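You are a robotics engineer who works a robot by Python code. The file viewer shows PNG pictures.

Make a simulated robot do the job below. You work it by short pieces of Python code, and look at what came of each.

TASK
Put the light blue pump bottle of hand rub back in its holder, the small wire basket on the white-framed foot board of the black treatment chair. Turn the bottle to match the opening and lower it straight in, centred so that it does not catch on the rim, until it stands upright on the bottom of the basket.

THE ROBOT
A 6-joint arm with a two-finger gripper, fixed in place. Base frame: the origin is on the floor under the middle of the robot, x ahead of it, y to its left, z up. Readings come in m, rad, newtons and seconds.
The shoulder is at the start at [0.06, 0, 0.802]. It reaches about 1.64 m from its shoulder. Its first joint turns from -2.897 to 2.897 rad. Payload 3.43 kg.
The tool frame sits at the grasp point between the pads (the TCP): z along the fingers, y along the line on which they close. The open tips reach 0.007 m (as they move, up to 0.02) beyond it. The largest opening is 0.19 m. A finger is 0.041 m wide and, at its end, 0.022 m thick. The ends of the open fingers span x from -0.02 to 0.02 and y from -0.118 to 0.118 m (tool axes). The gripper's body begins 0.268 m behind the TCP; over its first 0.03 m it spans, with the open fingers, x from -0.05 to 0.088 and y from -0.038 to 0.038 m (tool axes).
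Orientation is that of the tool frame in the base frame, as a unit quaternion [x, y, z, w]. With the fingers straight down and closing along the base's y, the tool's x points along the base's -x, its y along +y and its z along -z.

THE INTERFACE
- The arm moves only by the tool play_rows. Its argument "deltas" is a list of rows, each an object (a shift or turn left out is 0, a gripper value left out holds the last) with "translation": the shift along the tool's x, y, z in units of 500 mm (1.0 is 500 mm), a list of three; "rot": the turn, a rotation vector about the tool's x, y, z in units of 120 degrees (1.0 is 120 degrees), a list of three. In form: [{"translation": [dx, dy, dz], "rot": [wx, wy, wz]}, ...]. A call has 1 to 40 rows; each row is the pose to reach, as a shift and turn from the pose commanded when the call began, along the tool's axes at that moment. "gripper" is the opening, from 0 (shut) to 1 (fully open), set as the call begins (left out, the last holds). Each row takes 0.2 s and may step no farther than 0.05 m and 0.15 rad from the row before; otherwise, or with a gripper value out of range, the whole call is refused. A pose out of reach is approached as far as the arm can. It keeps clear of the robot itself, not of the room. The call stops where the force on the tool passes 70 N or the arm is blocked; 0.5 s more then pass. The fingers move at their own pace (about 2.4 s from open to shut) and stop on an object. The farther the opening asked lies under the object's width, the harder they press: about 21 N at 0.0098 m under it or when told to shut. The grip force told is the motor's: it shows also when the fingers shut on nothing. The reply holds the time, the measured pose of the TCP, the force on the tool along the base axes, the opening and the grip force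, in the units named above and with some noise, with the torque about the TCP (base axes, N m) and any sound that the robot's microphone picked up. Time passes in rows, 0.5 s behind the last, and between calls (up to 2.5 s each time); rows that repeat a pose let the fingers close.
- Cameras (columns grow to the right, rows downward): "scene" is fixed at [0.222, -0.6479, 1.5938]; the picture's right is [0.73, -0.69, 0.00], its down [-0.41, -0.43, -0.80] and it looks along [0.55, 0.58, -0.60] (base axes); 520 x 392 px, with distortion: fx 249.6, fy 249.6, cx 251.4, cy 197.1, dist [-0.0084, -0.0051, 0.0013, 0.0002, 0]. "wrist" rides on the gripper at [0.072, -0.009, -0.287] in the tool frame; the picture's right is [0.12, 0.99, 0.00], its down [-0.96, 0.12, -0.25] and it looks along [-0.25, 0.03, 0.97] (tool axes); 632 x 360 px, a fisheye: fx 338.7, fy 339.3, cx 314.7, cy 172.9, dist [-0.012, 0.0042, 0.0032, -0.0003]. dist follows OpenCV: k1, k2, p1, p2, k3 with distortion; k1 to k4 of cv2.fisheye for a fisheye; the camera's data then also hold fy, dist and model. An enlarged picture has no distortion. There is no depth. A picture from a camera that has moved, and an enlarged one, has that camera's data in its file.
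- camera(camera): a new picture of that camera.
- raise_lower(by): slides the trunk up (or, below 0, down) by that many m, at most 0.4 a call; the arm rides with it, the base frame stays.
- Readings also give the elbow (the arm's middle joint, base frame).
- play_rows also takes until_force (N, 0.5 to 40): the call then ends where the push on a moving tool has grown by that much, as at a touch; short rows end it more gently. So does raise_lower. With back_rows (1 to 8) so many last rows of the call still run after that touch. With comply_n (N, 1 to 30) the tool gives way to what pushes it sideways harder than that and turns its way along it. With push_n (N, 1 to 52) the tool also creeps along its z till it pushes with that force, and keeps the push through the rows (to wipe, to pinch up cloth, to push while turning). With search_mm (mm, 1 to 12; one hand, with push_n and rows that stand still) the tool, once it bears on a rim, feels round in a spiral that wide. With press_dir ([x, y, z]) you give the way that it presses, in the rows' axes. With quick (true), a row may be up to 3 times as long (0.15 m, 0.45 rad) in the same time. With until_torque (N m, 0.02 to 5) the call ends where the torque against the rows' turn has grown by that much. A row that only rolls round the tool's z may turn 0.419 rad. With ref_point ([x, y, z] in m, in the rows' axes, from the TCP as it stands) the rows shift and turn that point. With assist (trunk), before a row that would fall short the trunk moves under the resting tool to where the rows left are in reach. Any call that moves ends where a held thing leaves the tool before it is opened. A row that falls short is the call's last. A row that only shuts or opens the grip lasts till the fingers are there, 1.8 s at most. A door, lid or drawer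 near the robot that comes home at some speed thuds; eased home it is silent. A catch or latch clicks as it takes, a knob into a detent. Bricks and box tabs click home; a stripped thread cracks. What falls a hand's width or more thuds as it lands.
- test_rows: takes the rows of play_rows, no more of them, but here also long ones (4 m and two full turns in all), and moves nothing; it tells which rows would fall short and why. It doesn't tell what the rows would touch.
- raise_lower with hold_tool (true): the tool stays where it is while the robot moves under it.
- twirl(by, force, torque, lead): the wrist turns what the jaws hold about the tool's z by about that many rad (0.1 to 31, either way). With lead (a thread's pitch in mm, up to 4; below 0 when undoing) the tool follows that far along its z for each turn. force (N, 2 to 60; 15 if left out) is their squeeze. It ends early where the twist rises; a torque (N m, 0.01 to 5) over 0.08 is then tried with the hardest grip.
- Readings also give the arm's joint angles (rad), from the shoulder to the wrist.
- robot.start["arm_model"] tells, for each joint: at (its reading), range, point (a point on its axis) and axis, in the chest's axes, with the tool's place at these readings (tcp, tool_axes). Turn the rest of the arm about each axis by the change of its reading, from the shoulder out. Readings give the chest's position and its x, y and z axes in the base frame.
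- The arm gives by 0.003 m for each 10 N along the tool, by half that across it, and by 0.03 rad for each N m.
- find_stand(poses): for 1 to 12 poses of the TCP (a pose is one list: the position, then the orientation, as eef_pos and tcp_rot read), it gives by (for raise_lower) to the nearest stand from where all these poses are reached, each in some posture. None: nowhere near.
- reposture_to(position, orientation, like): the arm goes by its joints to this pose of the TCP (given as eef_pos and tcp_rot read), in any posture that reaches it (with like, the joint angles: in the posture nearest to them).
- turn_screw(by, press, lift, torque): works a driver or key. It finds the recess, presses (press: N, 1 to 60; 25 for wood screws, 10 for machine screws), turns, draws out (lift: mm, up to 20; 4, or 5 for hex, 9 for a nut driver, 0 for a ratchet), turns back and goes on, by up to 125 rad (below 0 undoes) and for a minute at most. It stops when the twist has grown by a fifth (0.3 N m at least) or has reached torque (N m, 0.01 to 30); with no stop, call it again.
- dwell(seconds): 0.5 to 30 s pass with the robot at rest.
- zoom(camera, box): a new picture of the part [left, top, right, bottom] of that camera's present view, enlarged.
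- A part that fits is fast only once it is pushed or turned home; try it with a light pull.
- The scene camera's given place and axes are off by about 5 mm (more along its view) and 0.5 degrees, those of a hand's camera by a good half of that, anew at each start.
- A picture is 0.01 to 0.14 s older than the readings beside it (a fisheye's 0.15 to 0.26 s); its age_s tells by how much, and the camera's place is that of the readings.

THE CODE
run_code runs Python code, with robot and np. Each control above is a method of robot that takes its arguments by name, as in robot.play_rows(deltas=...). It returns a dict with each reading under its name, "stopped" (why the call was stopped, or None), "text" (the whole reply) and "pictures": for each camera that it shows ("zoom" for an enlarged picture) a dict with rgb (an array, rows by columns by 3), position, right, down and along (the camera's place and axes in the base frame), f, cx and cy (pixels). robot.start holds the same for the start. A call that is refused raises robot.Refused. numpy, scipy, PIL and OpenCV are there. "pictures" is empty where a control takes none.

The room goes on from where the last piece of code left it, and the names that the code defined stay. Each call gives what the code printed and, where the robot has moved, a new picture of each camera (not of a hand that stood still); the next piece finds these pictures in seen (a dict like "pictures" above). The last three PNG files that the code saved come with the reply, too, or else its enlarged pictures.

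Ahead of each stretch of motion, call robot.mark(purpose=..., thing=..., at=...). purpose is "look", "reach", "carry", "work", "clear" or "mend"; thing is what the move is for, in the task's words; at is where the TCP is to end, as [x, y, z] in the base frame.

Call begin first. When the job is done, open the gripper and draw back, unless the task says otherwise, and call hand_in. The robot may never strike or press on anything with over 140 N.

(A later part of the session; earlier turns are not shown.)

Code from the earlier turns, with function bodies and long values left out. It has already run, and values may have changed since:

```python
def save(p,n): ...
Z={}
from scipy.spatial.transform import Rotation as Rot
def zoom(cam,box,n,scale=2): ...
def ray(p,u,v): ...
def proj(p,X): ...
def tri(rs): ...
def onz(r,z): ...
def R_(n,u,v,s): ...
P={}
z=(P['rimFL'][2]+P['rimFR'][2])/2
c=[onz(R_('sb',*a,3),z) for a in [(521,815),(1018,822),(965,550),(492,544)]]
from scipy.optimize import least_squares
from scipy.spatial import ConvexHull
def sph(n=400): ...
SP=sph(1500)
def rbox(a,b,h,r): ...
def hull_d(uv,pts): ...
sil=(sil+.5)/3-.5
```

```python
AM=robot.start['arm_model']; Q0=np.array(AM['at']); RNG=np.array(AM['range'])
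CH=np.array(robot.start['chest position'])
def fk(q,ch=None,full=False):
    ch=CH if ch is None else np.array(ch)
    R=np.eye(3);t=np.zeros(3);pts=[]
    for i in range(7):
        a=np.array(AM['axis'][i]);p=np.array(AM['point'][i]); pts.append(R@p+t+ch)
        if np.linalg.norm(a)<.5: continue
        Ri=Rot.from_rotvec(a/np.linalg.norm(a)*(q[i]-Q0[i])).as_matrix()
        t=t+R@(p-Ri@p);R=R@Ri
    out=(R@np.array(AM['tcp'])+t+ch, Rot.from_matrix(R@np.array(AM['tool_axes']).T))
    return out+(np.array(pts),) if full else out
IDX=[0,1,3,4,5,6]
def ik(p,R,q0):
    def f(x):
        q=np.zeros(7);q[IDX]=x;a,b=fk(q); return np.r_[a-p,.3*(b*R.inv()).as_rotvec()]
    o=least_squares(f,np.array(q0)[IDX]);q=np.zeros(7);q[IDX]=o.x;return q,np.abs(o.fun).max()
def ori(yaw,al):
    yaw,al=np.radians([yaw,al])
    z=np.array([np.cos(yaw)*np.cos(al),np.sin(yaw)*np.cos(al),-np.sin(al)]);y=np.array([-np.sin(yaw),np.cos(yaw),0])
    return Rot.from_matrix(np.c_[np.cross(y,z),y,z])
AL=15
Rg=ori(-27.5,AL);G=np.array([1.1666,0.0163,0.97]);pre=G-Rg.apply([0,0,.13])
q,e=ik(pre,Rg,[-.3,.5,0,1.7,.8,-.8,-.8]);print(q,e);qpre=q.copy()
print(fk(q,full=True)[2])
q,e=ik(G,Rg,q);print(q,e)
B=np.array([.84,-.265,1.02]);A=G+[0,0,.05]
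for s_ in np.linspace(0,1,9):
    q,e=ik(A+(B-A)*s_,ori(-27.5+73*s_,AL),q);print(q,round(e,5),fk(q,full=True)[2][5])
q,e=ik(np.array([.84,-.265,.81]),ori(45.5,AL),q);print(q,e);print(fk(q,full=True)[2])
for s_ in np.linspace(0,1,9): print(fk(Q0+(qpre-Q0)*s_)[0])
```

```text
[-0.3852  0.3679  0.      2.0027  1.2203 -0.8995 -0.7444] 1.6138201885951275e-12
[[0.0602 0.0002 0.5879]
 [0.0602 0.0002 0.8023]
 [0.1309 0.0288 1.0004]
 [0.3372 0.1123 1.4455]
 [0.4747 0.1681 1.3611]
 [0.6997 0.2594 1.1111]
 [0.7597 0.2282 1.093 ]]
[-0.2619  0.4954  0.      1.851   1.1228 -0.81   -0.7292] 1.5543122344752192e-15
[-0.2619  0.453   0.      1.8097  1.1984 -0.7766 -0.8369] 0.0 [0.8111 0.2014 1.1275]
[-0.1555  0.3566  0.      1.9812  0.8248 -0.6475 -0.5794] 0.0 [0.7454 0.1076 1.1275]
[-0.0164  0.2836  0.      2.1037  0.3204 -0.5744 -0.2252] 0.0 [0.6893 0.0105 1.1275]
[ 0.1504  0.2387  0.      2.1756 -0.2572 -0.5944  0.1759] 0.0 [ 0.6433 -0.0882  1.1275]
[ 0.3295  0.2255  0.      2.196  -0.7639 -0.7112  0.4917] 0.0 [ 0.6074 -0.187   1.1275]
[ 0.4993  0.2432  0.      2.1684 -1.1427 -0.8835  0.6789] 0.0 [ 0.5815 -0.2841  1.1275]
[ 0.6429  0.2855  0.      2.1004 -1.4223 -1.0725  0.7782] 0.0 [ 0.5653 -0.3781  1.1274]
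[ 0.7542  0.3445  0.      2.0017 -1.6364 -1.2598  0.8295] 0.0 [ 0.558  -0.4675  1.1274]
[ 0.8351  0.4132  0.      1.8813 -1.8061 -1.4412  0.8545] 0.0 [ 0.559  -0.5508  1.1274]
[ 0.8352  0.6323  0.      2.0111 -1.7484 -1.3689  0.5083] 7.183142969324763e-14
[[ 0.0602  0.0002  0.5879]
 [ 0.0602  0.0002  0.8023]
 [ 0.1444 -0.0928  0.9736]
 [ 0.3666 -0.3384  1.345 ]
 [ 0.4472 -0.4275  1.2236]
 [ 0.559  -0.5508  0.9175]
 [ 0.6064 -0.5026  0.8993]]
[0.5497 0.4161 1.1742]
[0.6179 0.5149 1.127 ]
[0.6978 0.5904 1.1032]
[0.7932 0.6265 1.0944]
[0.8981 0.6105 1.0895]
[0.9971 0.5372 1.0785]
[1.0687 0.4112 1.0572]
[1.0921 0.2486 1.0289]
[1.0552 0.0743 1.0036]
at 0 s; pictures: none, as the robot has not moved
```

```python
cmdP=np.array(robot.start['eef_pos']);cmdR=Rot.from_quat(robot.start['tcp_rot'])
def rows_of(poses):
    return [dict(translation=(cmdR.inv().apply(p-cmdP)/.5).tolist(),rot=((cmdR.inv()*R).as_rotvec()/np.radians(120)).tolist()) for p,R in poses]
def steps(poses):
    pp=[(cmdP,cmdR)]+list(poses)
    return max(np.linalg.norm(b[0]-a[0]) for a,b in zip(pp,pp[1:])),max((a[1].inv()*b[1]).magnitude() for a,b in zip(pp,pp[1:]))
def ease(n): 
    t=np.arange(1,n+1)/n; return t*t*(3-2*t)
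def bez(C,s):
    C=[np.array(c,float) for c in C]
    while len(C)>1: C=[a+(b-a)*s for a,b in zip(C,C[1:])]
    return C[0]
pre=G-Rg.apply([0,0,.11]); qpre,_=ik(pre,Rg,qpre)
C=[cmdP,cmdP+[.16,-.14,-.06],pre-Rg.apply([0,0,.19]),pre]
path=[];q=Q0.copy()
for s_ in ease(26):
    w=Q0+(qpre-Q0)*s_;p=bez(C,s_)
    def f(x):
        qq=w.copy();qq[[0,1,3]]=x;return fk(qq)[0]-p
    w[[0,1,3]]=least_squares(f,q[[0,1,3]]).x;q=w
    a,R,pts=fk(q,full=True);path.append((p,R));print(q,p,R.apply([0,0,1]),pts[5])
print(steps(path))
rest=[(G,Rg)]+[(A+(B-A)*s_,ori(-27.5+73*s_,AL)) for s_ in np.linspace(0,1,5)]+[(np.array([.84,-.265,.81]),ori(45.5,AL))]
print(robot.test_rows(deltas=rows_of(path+rest))['text'])
```

```text
[-0.6964  0.1234  0.      1.3678  0.0052  1.6443  0.6982] [0.5527 0.4147 1.1719] [ 0.0013  0.0079 -1.    ] [0.5522 0.4115 1.5869]
[-0.6745  0.1102  0.      1.3893  0.0202  1.6125  0.6801] [0.5587 0.4094 1.1697] [ 0.0104  0.0343 -0.9994] [0.5544 0.3953 1.5844]
[-0.6396  0.0898  0.      1.4237  0.0443  1.5616  0.6512] [0.5685 0.4011 1.166 ] [ 0.0268  0.0753 -0.9968] [0.5574 0.3699 1.5797]
[-0.5933  0.0638  0.      1.4695  0.0766  1.4934  0.6124] [0.5816 0.3899 1.1612] [ 0.0522  0.1274 -0.9905] [0.56   0.3371 1.5722]
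[-0.5379  0.0342  0.      1.5254  0.1163  1.4095  0.5647] [0.5981 0.3763 1.1552] [ 0.0886  0.1863 -0.9785] [0.5613 0.299  1.5613]
[-0.4762  0.0029  0.      1.5897  0.1625  1.3118  0.5092] [0.6174 0.3605 1.1481] [ 0.1373  0.247  -0.9592] [0.5605 0.2581 1.5463]
[-0.4118 -0.0279  0.      1.6602  0.2145  1.202   0.4467] [0.6395 0.343  1.1402] [ 0.1988  0.3036 -0.9318] [0.5571 0.2171 1.527 ]
[-0.3486 -0.0558  0.      1.7348  0.2714  1.0817  0.3784] [0.6641 0.3241 1.1315] [ 0.2718  0.3507 -0.8962] [0.5513 0.1786 1.5035]
[-0.2909 -0.0788  0.      1.8105  0.3325  0.9528  0.3051] [0.6907 0.3041 1.1222] [ 0.3533  0.3836 -0.8532] [0.5441 0.145  1.4764]
[-0.2423 -0.0948  0.      1.8844  0.3968  0.8169  0.2279] [0.719  0.2834 1.1124] [ 0.4393  0.3989 -0.8049] [0.5368 0.1179 1.4465]
[-0.2056 -0.1022  0.      1.9533  0.4635  0.6758  0.1477] [0.7487 0.2623 1.1023] [ 0.5252  0.3954 -0.7535] [0.5308 0.0982 1.415 ]
[-0.1823 -0.0999  0.      2.0145  0.5319  0.5313  0.0655] [0.7793 0.2411 1.0919] [ 0.6068  0.3733 -0.7017] [0.5275 0.0862 1.3832]
[-0.1724 -0.0877  0.      2.0659  0.6012  0.385  -0.0177] [0.8104 0.2202 1.0815] [ 0.6809  0.3343 -0.6516] [0.5279 0.0815 1.352 ]
[-0.1746 -0.066   0.      2.106   0.6704  0.2387 -0.1008] [0.8416 0.1999 1.0713] [ 0.7454  0.2808 -0.6046] [0.5323 0.0834 1.3222]
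[-0.1868 -0.0356  0.      2.1341  0.7388  0.0942 -0.183 ] [0.8723 0.1803 1.0612] [ 0.799   0.2156 -0.5613] [0.5407 0.0909 1.2943]
[-0.2061  0.0021  0.      2.1502  0.8056 -0.0469 -0.2632] [0.9021 0.1619 1.0516] [ 0.8414  0.1416 -0.5215] [0.5529 0.1031 1.2681]
[-0.2299  0.0458  0.      2.1548  0.8699 -0.1828 -0.3404] [0.9306 0.1446 1.0425] [ 0.8726  0.0617 -0.4845] [0.5685 0.1191 1.2436]
[-0.2553  0.0939  0.      2.149   0.9309 -0.3117 -0.4137] [0.9574 0.1288 1.034 ] [ 0.8931 -0.021  -0.4494] [0.5868 0.1376 1.2205]
[-0.2802  0.1445  0.      2.1342  0.9878 -0.432  -0.4821] [0.9822 0.1145 1.0262] [ 0.9037 -0.1035 -0.4154] [0.6072 0.1575 1.1987]
[-0.3029  0.1956  0.      2.1122  1.0398 -0.5419 -0.5445] [1.0045 0.1019 1.0192] [ 0.9057 -0.1827 -0.3825] [0.6287 0.1778 1.178 ]
[-0.3224  0.2452  0.      2.0852  1.086  -0.6396 -0.6   ] [1.0242 0.0911 1.0132] [ 0.9008 -0.2557 -0.3509] [0.6504 0.1973 1.1588]
[-0.338   0.2908  0.      2.0561  1.1257 -0.7234 -0.6477] [1.0408 0.0821 1.0081] [ 0.8912 -0.3198 -0.3217] [0.671  0.2148 1.1416]
[-0.3498  0.33    0.      2.0279  1.158  -0.7916 -0.6865] [1.0542 0.0749 1.004 ] [ 0.8793 -0.3728 -0.2963] [0.6893 0.2297 1.127 ]
[-0.358   0.3604  0.      2.0041  1.1821 -0.8425 -0.7154] [1.0641 0.0697 1.001 ] [ 0.868  -0.4125 -0.2763] [0.7039 0.2409 1.1157]
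[-0.3627  0.38    0.      1.988   1.1971 -0.8743 -0.7335] [1.0702 0.0665 0.9991] [ 0.8598 -0.4374 -0.2634] [0.7135 0.248  1.1085]
[-0.3643  0.3869  0.      1.9822  1.2023 -0.8853 -0.7397] [1.0724 0.0654 0.9985] [ 0.8568 -0.446  -0.2588] [0.7168 0.2505 1.1059]
(np.float64(0.03887363720391589), 0.10185284304568258)
every row is in reach
at 0 s; pictures: scene, wrist
```

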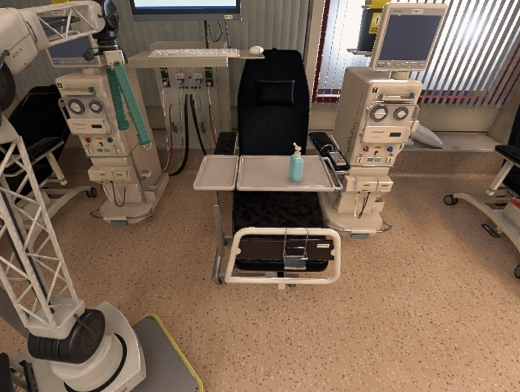

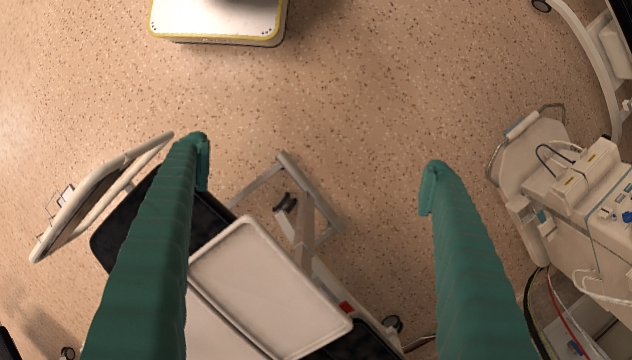

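```python
def go(poses,**k):
    global cmdP,cmdR,last
    last=robot.play_rows(deltas=rows_of(poses),**k)
    print(last['text'])
    if last['stopped'] is None: cmdP,cmdR=np.array(poses[-1][0]),poses[-1][1]
    else: cmdP,cmdR=np.array(last['eef_pos']),Rot.from_quat(last['tcp_rot'])
    return last
robot.mark(purpose='reach',thing='light blue pump bottle of hand rub',at=pre.tolist())
r1=go(path,gripper=0.65)
```

```text
t: 5.6
eef_pos: [1.0736, 0.0651, 0.9997]
tcp_rot: [0.186, 0.772, -0.143, 0.591]
force: [0.1, -0.1, 0.5]
wrist_torque: [0.0, 0.06, -0.02]
grip_width: 0.1235
finger_force: 0.1
joint angles: [-0.363, 0.384, 0.0, 1.981, 1.203, -0.88, -0.747]
elbow: [0.3502, 0.1084, 1.4383]
joints allow a turn about the tool's z of: [3.665, -2.269]
trunk travel left (down, up): [-0.177, 0.063]
chest position: [0.0003, 0.0002, 0.8022]
chest axes: [[1.0, 0.0, -0.0001], [0.0, 1.0, -0.0001], [0.0001, 0.0001, 1.0]]
at 6 s; pictures: scene, wrist
```

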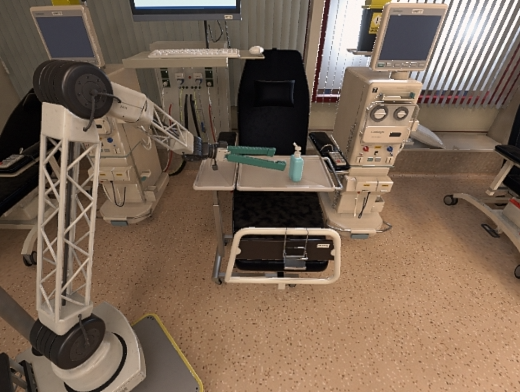

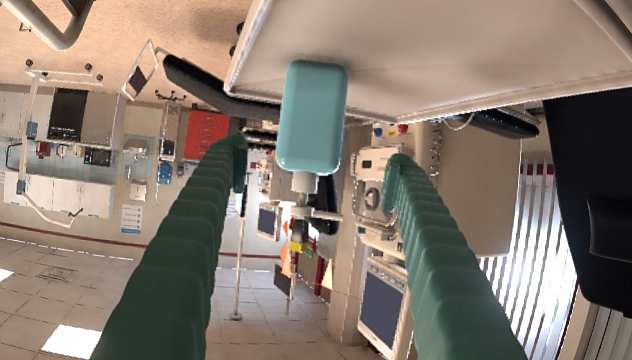

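```python
W1=seen['wrist']
zoom('wrist',[220,45,410,235],'w1',2)
zoom('scene',[250,135,320,190],'s1',3)
```

```text
w1 (632, 632, 3) {'position': array([0.8051, 0.1937, 1.0048]), 'right': array([ 0.4289,  0.896 , -0.1152]), 'down': array([0.0628, 0.0976, 0.9932]), 'along': array([ 0.9012, -0.4332, -0.0145]), 'f': 1039.4, 'cx': 314.6, 'cy': 429.1, 'age_s': 0.19}
s1 (392, 520, 3) {'position': array([ 0.222 , -0.6479,  1.5938]), 'right': array([ 0.7262, -0.6875,  0.    ]), 'down': array([-0.4106, -0.4337, -0.8021]), 'along': array([ 0.5514,  0.5824, -0.5972]), 'f': 1774.3, 'cx': 20.4, 'cy': 442.2, 'age_s': 0.045}
at 6 s; pictures: w1.png, s1.png
```

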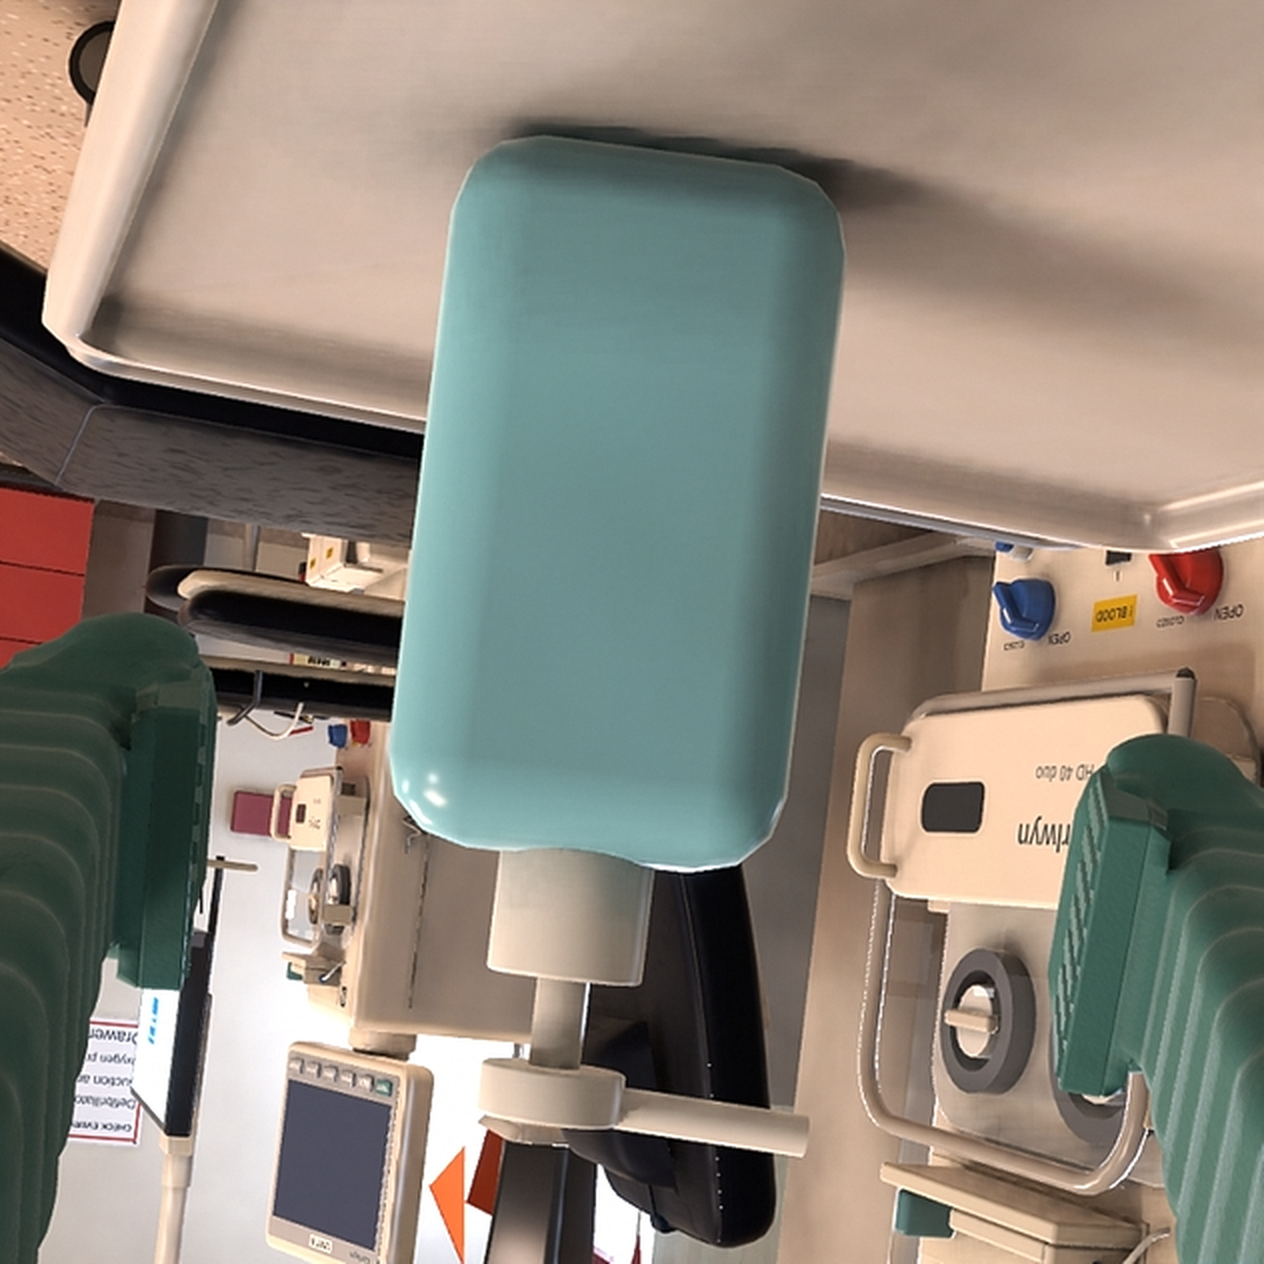

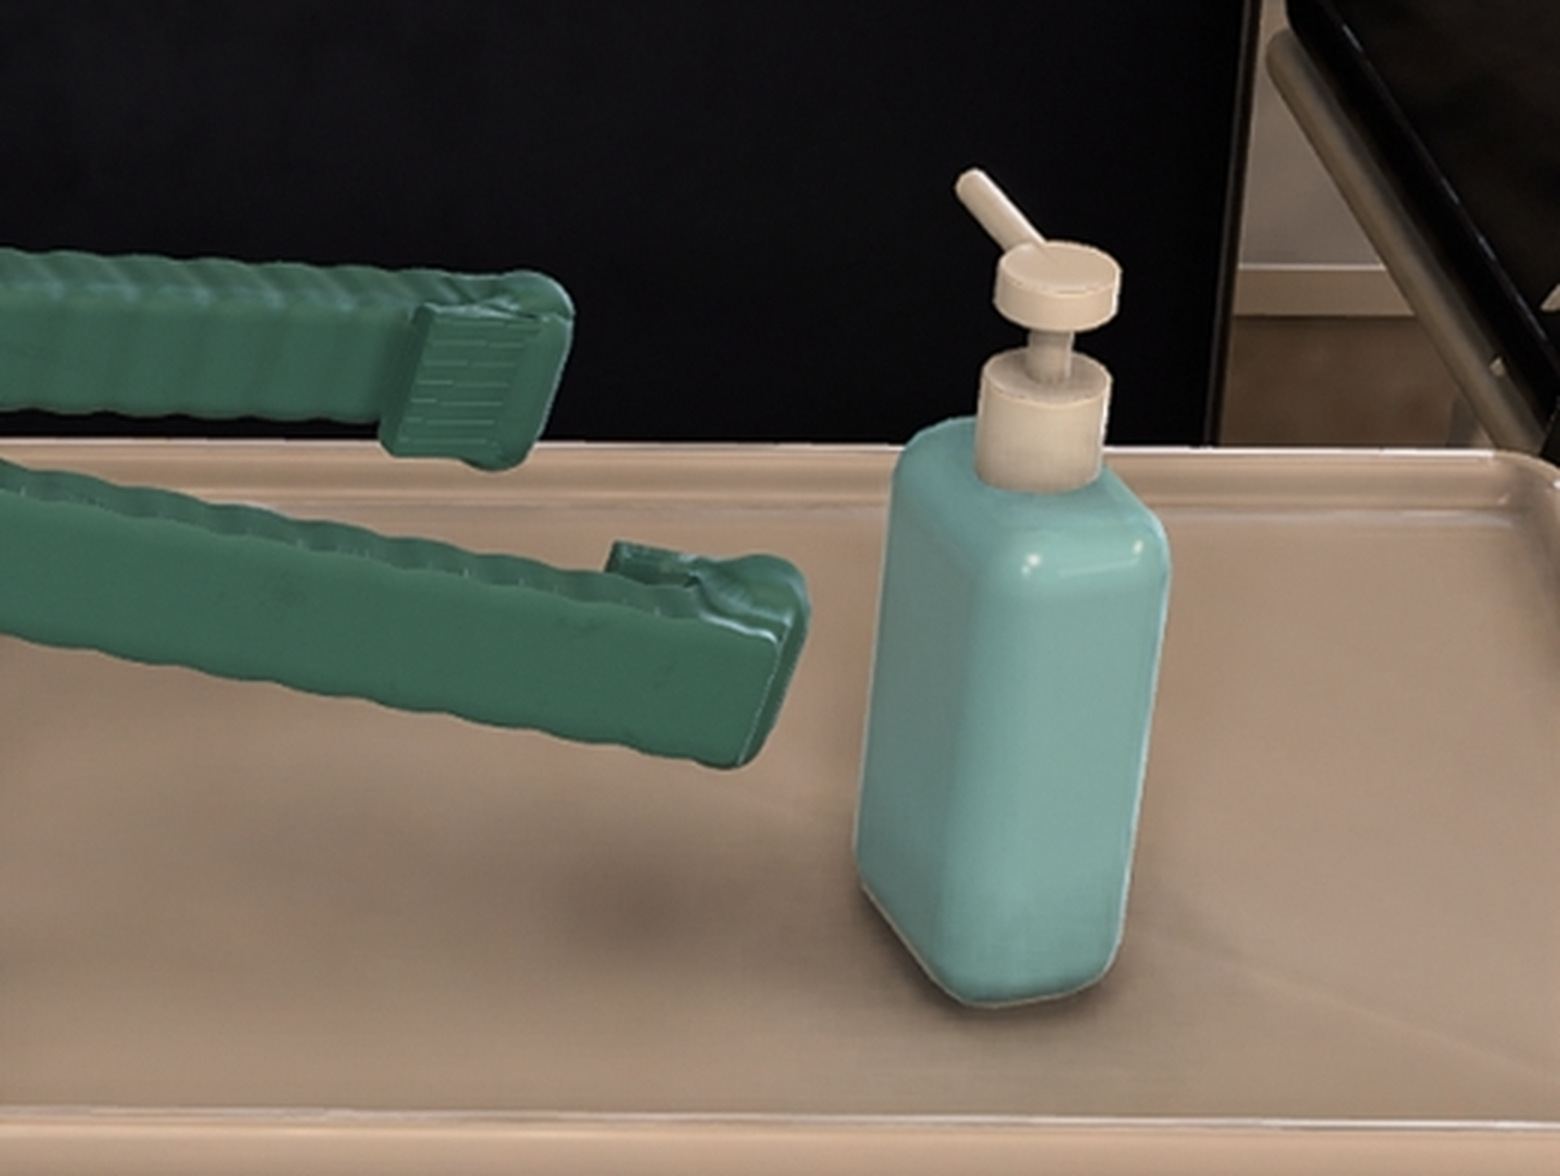

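```python
def px(a,s): return (np.array(a,float)+.5)/s-.5
def corr(p,e):
    M=np.array([p['right'],p['down'],p['along']]).T
    M2=M@Rot.from_rotvec(e[3:]).as_matrix()
    q=dict(p);q['position']=np.array(p['position'])+M@e[:3];q['right'],q['down'],q['along']=M2.T;return q
silw=px([(540,136),(503,142),(471,167),(453,212),(436,350),(418,500),(403,630),(391,752),(397,797),(422,830),(465,847),(692,871),(738,864),(771,837),(788,792),(806,640),(823,470),(836,340),(845,252),(839,212),(815,183),(780,167),(660,151)],2)
pairs=[('sb',(521,815),3,'wb2',(543,336),2),('sb',(1018,822),3,'wb2',(188,662),2),('sb',(494,1015),3,'wb2',(857,233),2),('sb',(978,1022),3,'wb2',(523,537),2),('sb',(524,187),3,'wb2',(268,870),2),('sb',(1044,193),3,'wb',(251,804),2),
('st',(152,237),2,'wt',(582,240),2),('st',(207,81),2,'wt',(1092,815),2),('sbo',(703,92),3,'w1',(807,1137),2),('s1',(428,308),3,'w1',(1063,1090),2),('s1',(615,542),3,'w1',(186,988),2)]
T1=(np.array(r1['eef_pos']),Rot.from_quat(r1['tcp_rot']))
def res(x,v=False):
    es,ew=x[:6],x[6:12];bx,by,bz,yaw,a,b,h,r=x[12:]
    X=Rot.from_euler('z',yaw).apply(rbox(a,b,h,r))+[bx,by,bz]
    out=[es/[.004,.004,.007,.006,.006,.006],ew/[.002,.002,.004,.0035,.0035,.0035],hull_d(proj(corr(Z['sbo'],es),X),sil)/.5,hull_d(proj(corr(Z['w1'],ew),X),silw)/.7]
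    Xs=[]
    for n1,a1,s1,n2,a2,s2 in pairs:
        ra,rb=ray(corr(Z[n1],es),*px(a1,s1)),ray(corr(Z[n2],ew),*px(a2,s2))
        n=np.cross(ra[1],rb[1]);out.append([(ra[0]-rb[0])@n/np.linalg.norm(n)/.001]);Xs.append(tri([ra,rb])[0])
    f1,f2=T1[1].inv().apply(np.array(Xs[-2:])-T1[0])
    out.append(np.array([f1[1]+f2[1],f1[0]-f2[0],f1[2]-f2[2]])/.001)
    if v: print(np.array(Xs),f1,f2,'nozzle yaw',np.degrees(np.arctan2(Xs[8][1]-by,Xs[8][0]-bx)))
    return np.concatenate(out)
def jac(f,x,h=2e-5):
    f0=f(x);return np.array([(f(x+h*e)-f0)/h for e in np.eye(len(x))]).T
x0=np.r_[np.zeros(12),1.1686,.0163,.87,1.0975,.0762,.0487,.135,.0156]
res(x0,True)
o=least_squares(res,x0,jac=lambda x:jac(res,x),x_scale=.01,max_nfev=15);XB=o.x
print(XB,np.degrees(XB[15]));print(res(XB,True))
print(np.sqrt(np.diag(np.linalg.inv(o.jac.T@o.jac))))
```

```text
[[ 0.7854 -0.2565  0.7747]
 [ 0.8467 -0.3177  0.7752]
 [ 0.7854 -0.2562  0.7196]
 [ 0.8469 -0.3176  0.7196]
 [ 0.8264 -0.2125  0.8684]
 [ 0.8901 -0.276   0.8686]
 [ 0.7295  0.3106  0.8787]
 [ 0.9596  0.542   0.8838]
 [ 1.1885  0.0568  1.0524]
 [ 1.0814  0.1311  1.0289]
 [ 1.0288  0.0261  1.0278]] [-0.0222  0.0623 -0.03  ] [-0.0213 -0.0552 -0.0287] nozzle yaw 63.887580186817495
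[-0.0018  0.0027 -0.0018 -0.0037  0.0019  0.0037 -0.0007  0.0011 -0.0024
  0.0005 -0.0026  0.0029  1.1625  0.0091  0.8659  1.0925  0.0759  0.0489
  0.1353  0.0159] 62.596202295894464
[[ 0.782  -0.2618  0.7739]
 [ 0.8431 -0.3231  0.7745]
 [ 0.7819 -0.2616  0.7186]
 [ 0.8432 -0.3231  0.7188]
 [ 0.8235 -0.2178  0.8674]
 [ 0.8869 -0.2814  0.8678]
 [ 0.7297  0.3075  0.8745]
 [ 0.9626  0.5404  0.8782]
 [ 1.1859  0.0537  1.0502]
 [ 1.079   0.1285  1.0267]
 [ 1.0267  0.023   1.0258]] [-0.0199  0.0589 -0.0303] [-0.0192 -0.0589 -0.0286] nozzle yaw 62.30287886638546
[-0.4529  0.6714 -0.2564 -0.6202  0.3084  0.6135 -0.3555  0.5592 -0.6105
  0.1528 -0.743   0.8188  0.0482 -0.4011  0.5845  0.0147 -0.5006 -0.0938
 -0.3341  0.7332  0.0849 -0.2588 -0.3206 -0.1928 -0.3227 -0.2333  0.7018
  0.5368  0.2274 -0.1827 -1.0627  0.5058  0.4149 -0.2802 -0.8498 -0.0348
  0.5118  0.5597 -0.8692  0.091   1.0785  0.514  -0.7363 -0.0594  0.041
  0.8539  1.5449  0.0948 -1.0141 -1.3699  0.3439 -0.3311 -0.4523  0.2782
  0.1162 -0.17    0.6114 -0.3679  0.0488 -0.2999 -0.7091  0.4773 -0.1359
 -1.4949 -0.3052  0.0529 -0.6374 -1.7394]
[0.0029 0.0032 0.0054 0.0026 0.0021 0.0018 0.0009 0.0018 0.0014 0.0028
 0.0027 0.0015 0.0021 0.0013 0.0024 0.0102 0.0005 0.0005 0.0008 0.0004]
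at 6 s; pictures: none, as the robot has not moved
```

```python
G=np.array([1.1625,0.0091,0.9645])
robot.mark(purpose='reach',thing='light blue pump bottle of hand rub',at=G.tolist())
C=[cmdP,G-Rg.apply([0,0,.06]),G]
r2=go([(bez(C,s_),Rg) for s_ in ease(8)])
if r2['stopped'] is None and np.linalg.norm(r2['force'])<4:
    r3=go([(G,Rg)],gripper=0.0)
```

```text
t: 7.7
eef_pos: [1.1625, 0.0102, 0.9664]
tcp_rot: [0.185, 0.772, -0.143, 0.591]
force: [0.0, 0.0, 0.0]
wrist_torque: [0.05, 0.02, 0.0]
grip_width: 0.1235
finger_force: 0.0
joint angles: [-0.253, 0.49, 0.0, 1.868, 1.101, -0.806, -0.712]
elbow: [0.4235, 0.0933, 1.4012]
joints allow a turn about the tool's z of: [3.665, -2.269]
trunk travel left (down, up): [-0.177, 0.063]
chest position: [0.0003, 0.0002, 0.8022]
chest axes: [[1.0, 0.0, -0.0001], [0.0, 1.0, -0.0001], [0.0001, 0.0001, 1.0]]
t: 9.4
eef_pos: [1.1618, 0.009, 0.9662]
tcp_rot: [0.187, 0.772, -0.145, 0.591]
force: [0.5, 0.0, 1.1]
mean force: [-0.1, -0.12, 0.45]
wrist_torque: [0.05, -0.08, -0.1]
grip_width: 0.0792
finger_force: 20.8
joint angles: [-0.253, 0.49, 0.0, 1.869, 1.101, -0.806, -0.712]
elbow: [0.4235, 0.0933, 1.4012]
joints allow a turn about the tool's z of: [3.665, -2.269]
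trunk travel left (down, up): [-0.177, 0.063]
chest position: [0.0002, 0.0002, 0.8022]
chest axes: [[1.0, -0.0001, -0.0001], [0.0001, 1.0, -0.0001], [0.0001, 0.0001, 1.0]]
at 9 s; pictures: scene, wrist
```

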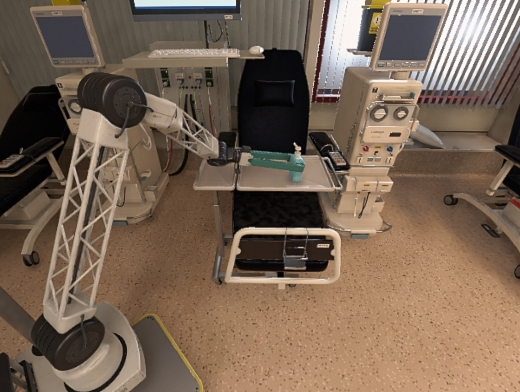

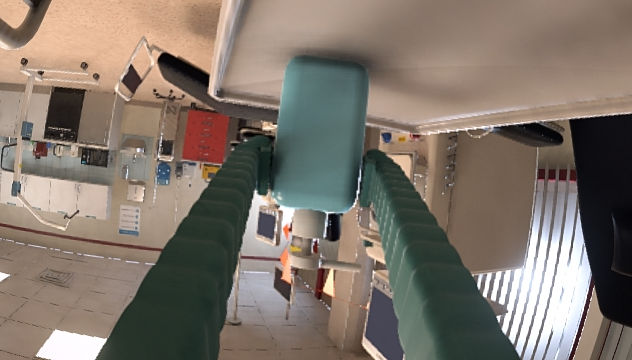

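```python
zoom('wrist',[200,45,440,285],'w2',2)
zoom('scene',[275,140,319,186],'s2',3)
```

```text
w2 (632, 632, 3) {'position': array([0.8946, 0.1376, 0.9705]), 'right': array([ 0.4261,  0.8971, -0.1169]), 'down': array([0.0642, 0.099 , 0.9931]), 'along': array([ 0.9024, -0.4307, -0.0154]), 'f': 807.9, 'cx': 300.5, 'cy': 338.5, 'age_s': 0.182}
s2 (392, 520, 3) {'position': array([ 0.222 , -0.6479,  1.5938]), 'right': array([ 0.7262, -0.6875,  0.    ]), 'down': array([-0.4106, -0.4337, -0.8021]), 'along': array([ 0.5514,  0.5824, -0.5972]), 'f': 2119.1, 'cx': -127.6, 'cy': 486.1, 'age_s': 0.037}
at 9 s; pictures: w2.png, s2.png
```

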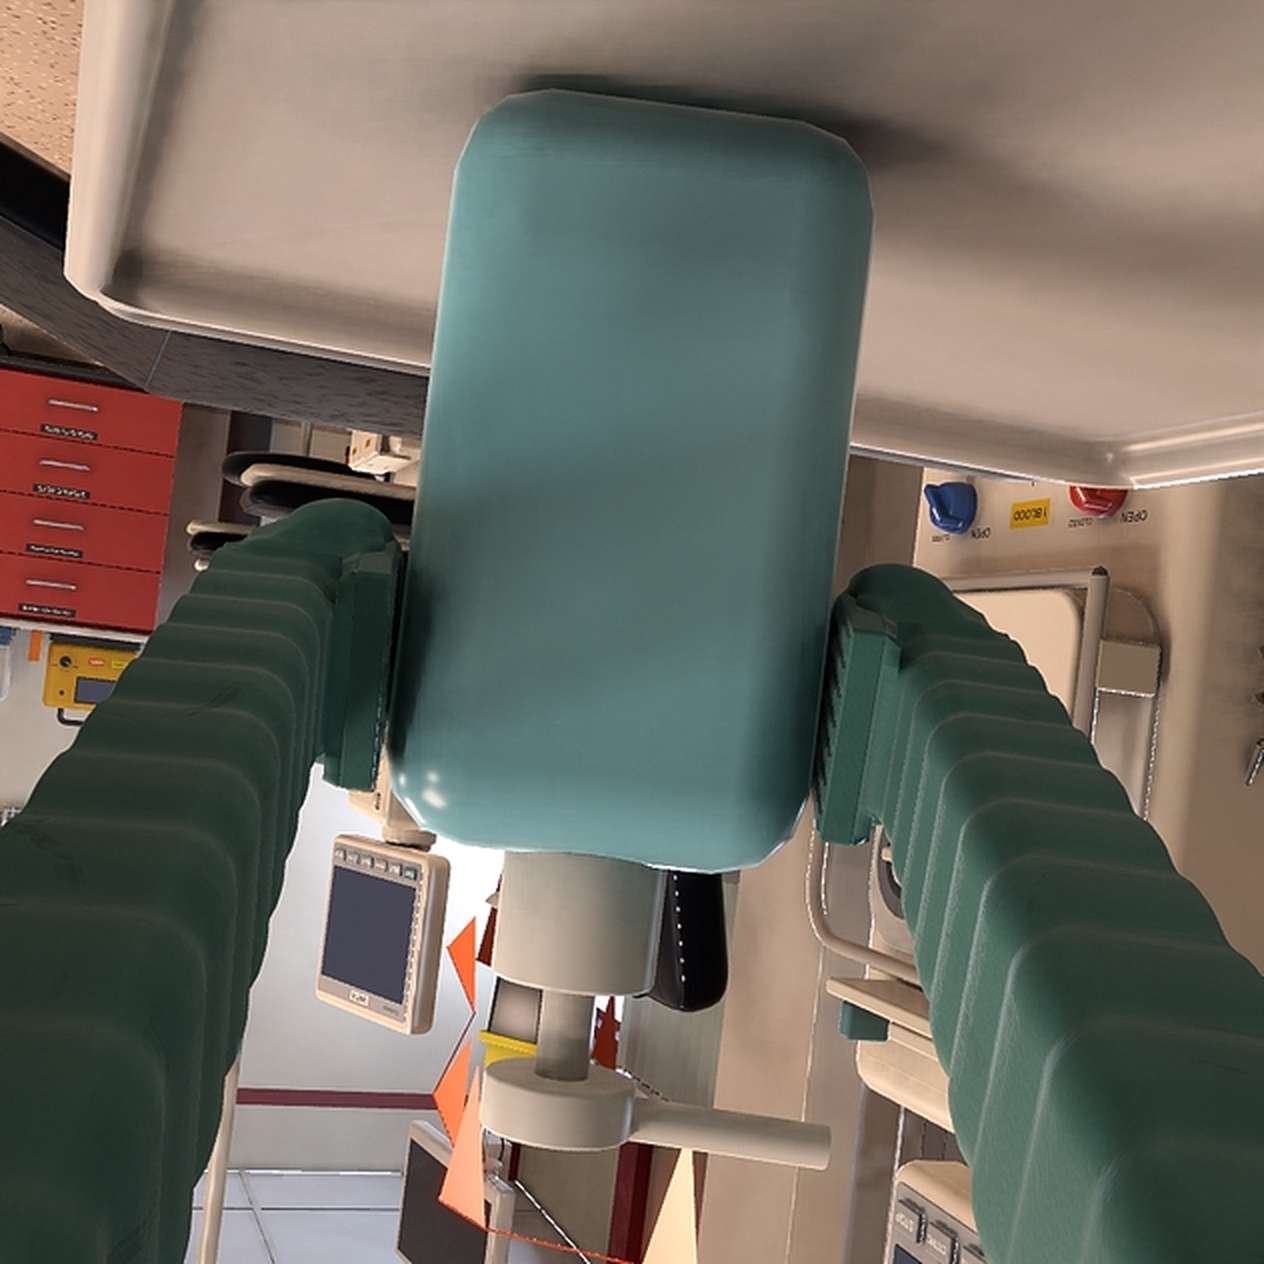

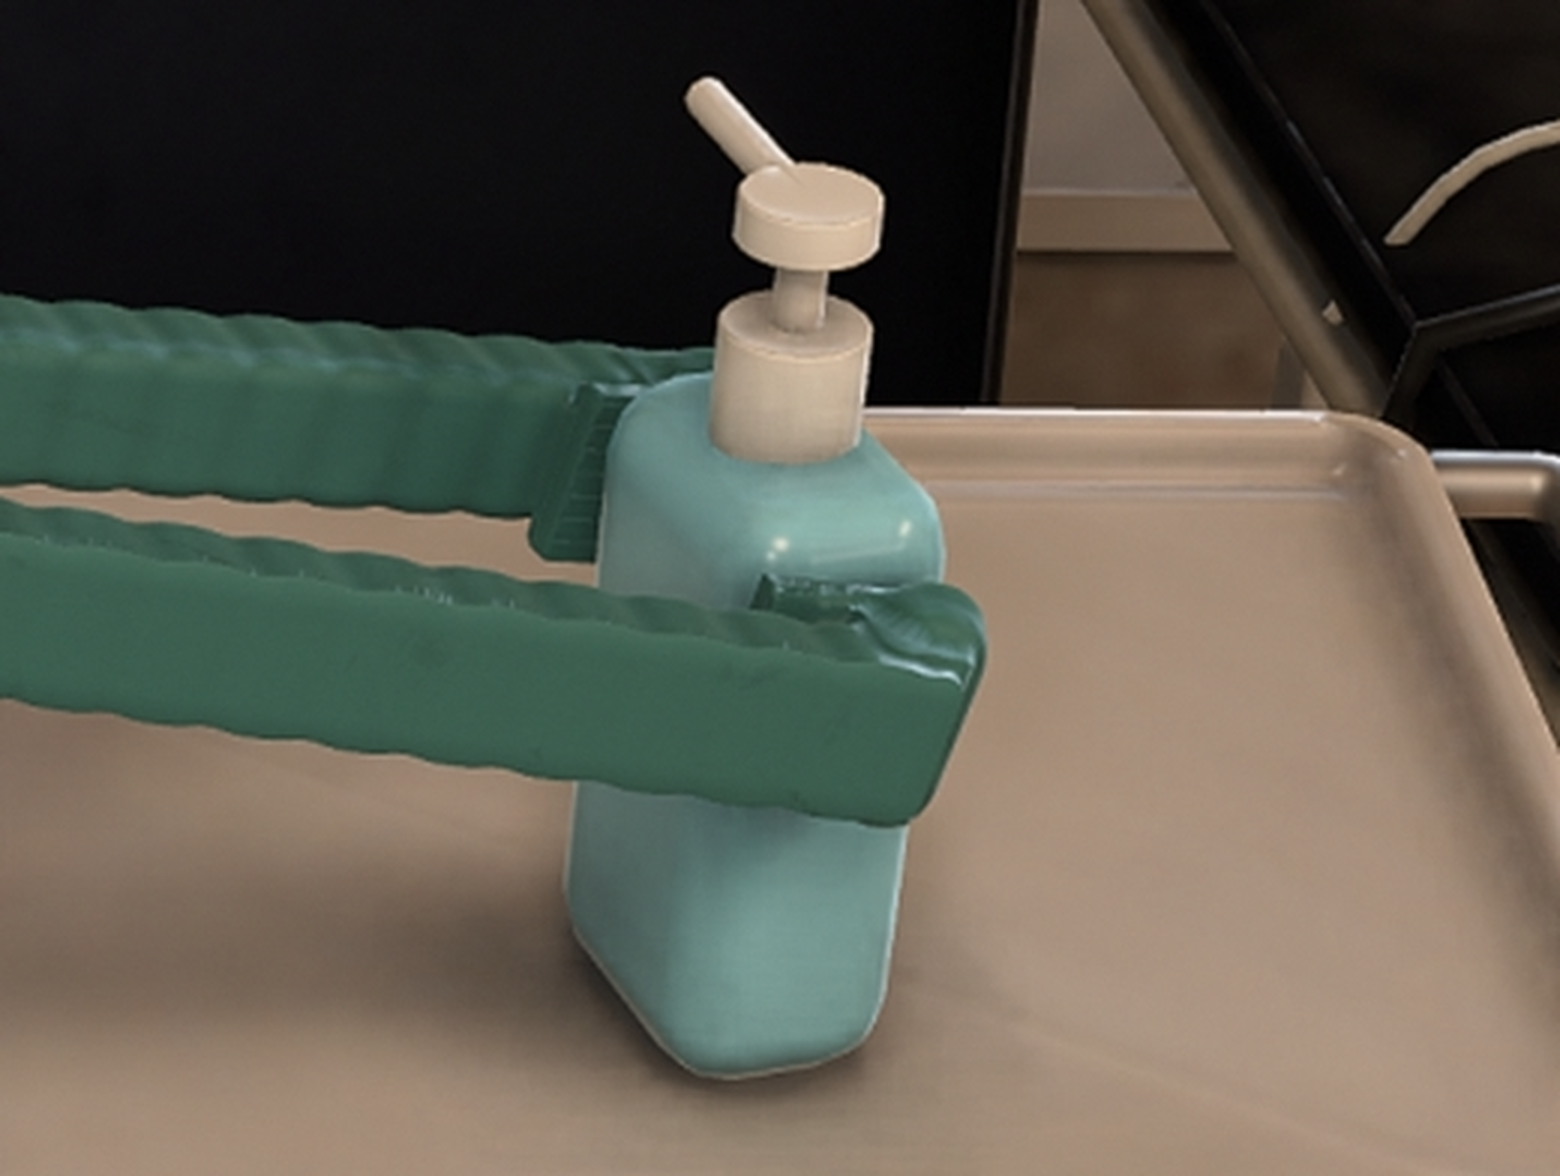

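```python
es,ew=XB[:6],XB[6:12]
c=np.array([onz(ray(corr(Z['sb'],es),*px(a,3)),0.7742) for a in [(521,815),(1018,822),(965,550),(492,544)]])
BC=c.mean(0);d=(c[1]-c[0]+c[2]-c[3]);byaw=np.degrees(np.arctan2(d[1],d[0]))+90
print(c,BC,byaw)
Rb=ori(byaw,AL);fw=np.array([np.cos(np.radians(byaw)),np.sin(np.radians(byaw)),0]);lf=np.cross([0,0,1],fw)
H=np.r_[BC[:2],0.905]-.012*fw
from scipy.interpolate import BSpline
Cp=np.array([G,G+[0,0,.04],G+[-.01,-.01,.085],(G+H)/2*[1,1,0]+[0,0,1.055],np.r_[H[:2],1.055]-.015*fw,np.r_[H[:2],.97]-.012*fw,H])
sp=BSpline([0,0,0,0,.25,.5,.75,1,1,1,1],Cp,3);u=np.linspace(0,1,600);D=sp(u);L=np.r_[0,np.cumsum(np.linalg.norm(np.diff(D,axis=0),axis=1))];L/=L[-1]
path=[]
for s_ in ease(34):
    p=sp(np.interp(s_,L,u));t=np.clip((s_-.04)/.78,0,1);t=t*t*(3-2*t)
    yw=-27.5+(byaw+27.5)*t
    path.append((p,ori(yw,AL)));print(p,round(yw,1),'fwd %.3f bottom %.3f'%((p-BC)@fw,p[2]-.1))
print(steps(path));print(robot.test_rows(deltas=rows_of(path))['text'])
```

```text
[[ 0.7818 -0.2619  0.7742]
 [ 0.8434 -0.323   0.7742]
 [ 0.8875 -0.2788  0.7742]
 [ 0.826  -0.2179  0.7742]] [ 0.8347 -0.2704  0.7742] 45.28089520197033
[1.1625 0.0091 0.9661] -27.5 fwd 0.429 bottom 0.866
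[1.1625 0.0091 0.9706] -27.5 fwd 0.429 bottom 0.871
[1.1623 0.0089 0.978 ] -27.5 fwd 0.429 bottom 0.878
[1.1616 0.0083 0.9879] -27.5 fwd 0.428 bottom 0.888
[1.1599 0.0067 1.0001] -27.4 fwd 0.426 bottom 0.900
[1.1558 0.003  1.0137] -26.9 fwd 0.420 bottom 0.914
[ 1.1477 -0.0042  1.0263] -25.9 fwd 0.409 bottom 0.926
[ 1.1357 -0.0147  1.0357] -24.2 fwd 0.394 bottom 0.936
[ 1.1211 -0.0272  1.042 ] -21.9 fwd 0.374 bottom 0.942
[ 1.1048 -0.0411  1.0461] -18.8 fwd 0.353 bottom 0.946
[ 1.0874 -0.056   1.049 ] -14.9 fwd 0.330 bottom 0.949
[ 1.069  -0.0717  1.0509] -10.4 fwd 0.306 bottom 0.951
[ 1.0499 -0.0879  1.0523] -5.2 fwd 0.281 bottom 0.952
[ 1.0302 -0.1047  1.0531] 0.4 fwd 0.255 bottom 0.953
[ 1.0101 -0.1219  1.0537] 6.4 fwd 0.229 bottom 0.954
[ 0.9897 -0.1394  1.0541] 12.5 fwd 0.202 bottom 0.954
[ 0.9692 -0.157   1.0543] 18.6 fwd 0.175 bottom 0.954
[ 0.9488 -0.1746  1.0543] 24.4 fwd 0.148 bottom 0.954
[ 0.9284 -0.1921  1.0537] 29.8 fwd 0.122 bottom 0.954
[ 0.9084 -0.2094  1.0522] 34.5 fwd 0.095 bottom 0.952
[ 0.8889 -0.2262  1.0496] 38.5 fwd 0.070 bottom 0.950
[ 0.8702 -0.2424  1.0452] 41.6 fwd 0.045 bottom 0.945
[ 0.8527 -0.2575  1.038 ] 43.8 fwd 0.022 bottom 0.938
[ 0.8377 -0.2704  1.0263] 45.0 fwd 0.002 bottom 0.926
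[ 0.8274 -0.2792  1.0094] 45.3 fwd -0.011 bottom 0.909
[ 0.8225 -0.2833  0.9902] 45.3 fwd -0.018 bottom 0.890
[ 0.8211 -0.2844  0.9717] 45.3 fwd -0.019 bottom 0.872
[ 0.8214 -0.284   0.955 ] 45.3 fwd -0.019 bottom 0.855
[ 0.8223 -0.2829  0.9404] 45.3 fwd -0.018 bottom 0.840
[ 0.8235 -0.2817  0.9281] 45.3 fwd -0.016 bottom 0.828
[ 0.8246 -0.2806  0.9183] 45.3 fwd -0.014 bottom 0.818
[ 0.8255 -0.2797  0.911 ] 45.3 fwd -0.013 bottom 0.811
[ 0.826  -0.2791  0.9065] 45.3 fwd -0.012 bottom 0.807
[ 0.8262 -0.2789  0.905 ] 45.3 fwd -0.012 bottom 0.805
(np.float64(0.027022774432289957), 0.10677762383303956)
every row is in reach
at 9 s; pictures: scene, wrist
```

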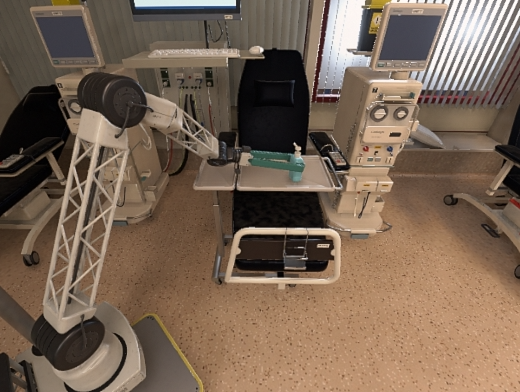

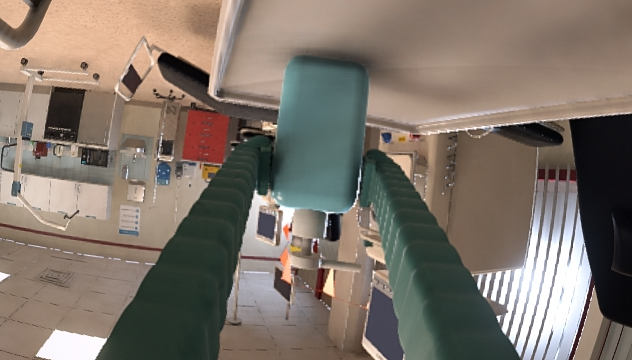

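```python
robot.mark(purpose='carry',thing='light blue pump bottle of hand rub',at=H.tolist())
r4=go(path)
zoom('wrist',[180,0,460,280],'w3',2)
zoom('scene',[268,195,332,275],'s3',3)
```

```text
t: 16.8
eef_pos: [0.8269, -0.2785, 0.9062]
tcp_rot: [-0.305, 0.733, 0.234, 0.561]
force: [0.5, -1.2, -5.2]
wrist_torque: [-0.05, -0.03, -0.01]
grip_width: 0.0792
finger_force: 20.4
joint angles: [0.86, 0.52, 0.0, 1.967, -1.796, -1.408, 0.665]
elbow: [0.3144, -0.2954, 1.3938]
joints allow a turn about the tool's z of: [2.269, -3.665]
trunk travel left (down, up): [-0.177, 0.063]
chest position: [0.0003, -0.0001, 0.8022]
chest axes: [[1.0, 0.0, -0.0002], [0.0, 1.0, 0.0003], [0.0002, -0.0003, 1.0]]
w3 (632, 632, 3) {'position': array([ 0.6235, -0.4949,  0.9111]), 'right': array([-0.726 ,  0.6783, -0.1133]), 'down': array([-0.0706,  0.0903,  0.9934]), 'along': array([ 0.6841,  0.7291, -0.0175]), 'f': 647.7, 'cx': 302.2, 'cy': 398.2, 'age_s': 0.205}
s3 (392, 520, 3) {'position': array([ 0.222 , -0.6479,  1.5938]), 'right': array([ 0.7262, -0.6875,  0.    ]), 'down': array([-0.4106, -0.4337, -0.8021]), 'along': array([ 0.5514,  0.5824, -0.5972]), 'f': 1220.8, 'cx': 22.0, 'cy': 10.6, 'age_s': 0.027}
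at 17 s; pictures: scene, wrist, w3.png, s3.png
```

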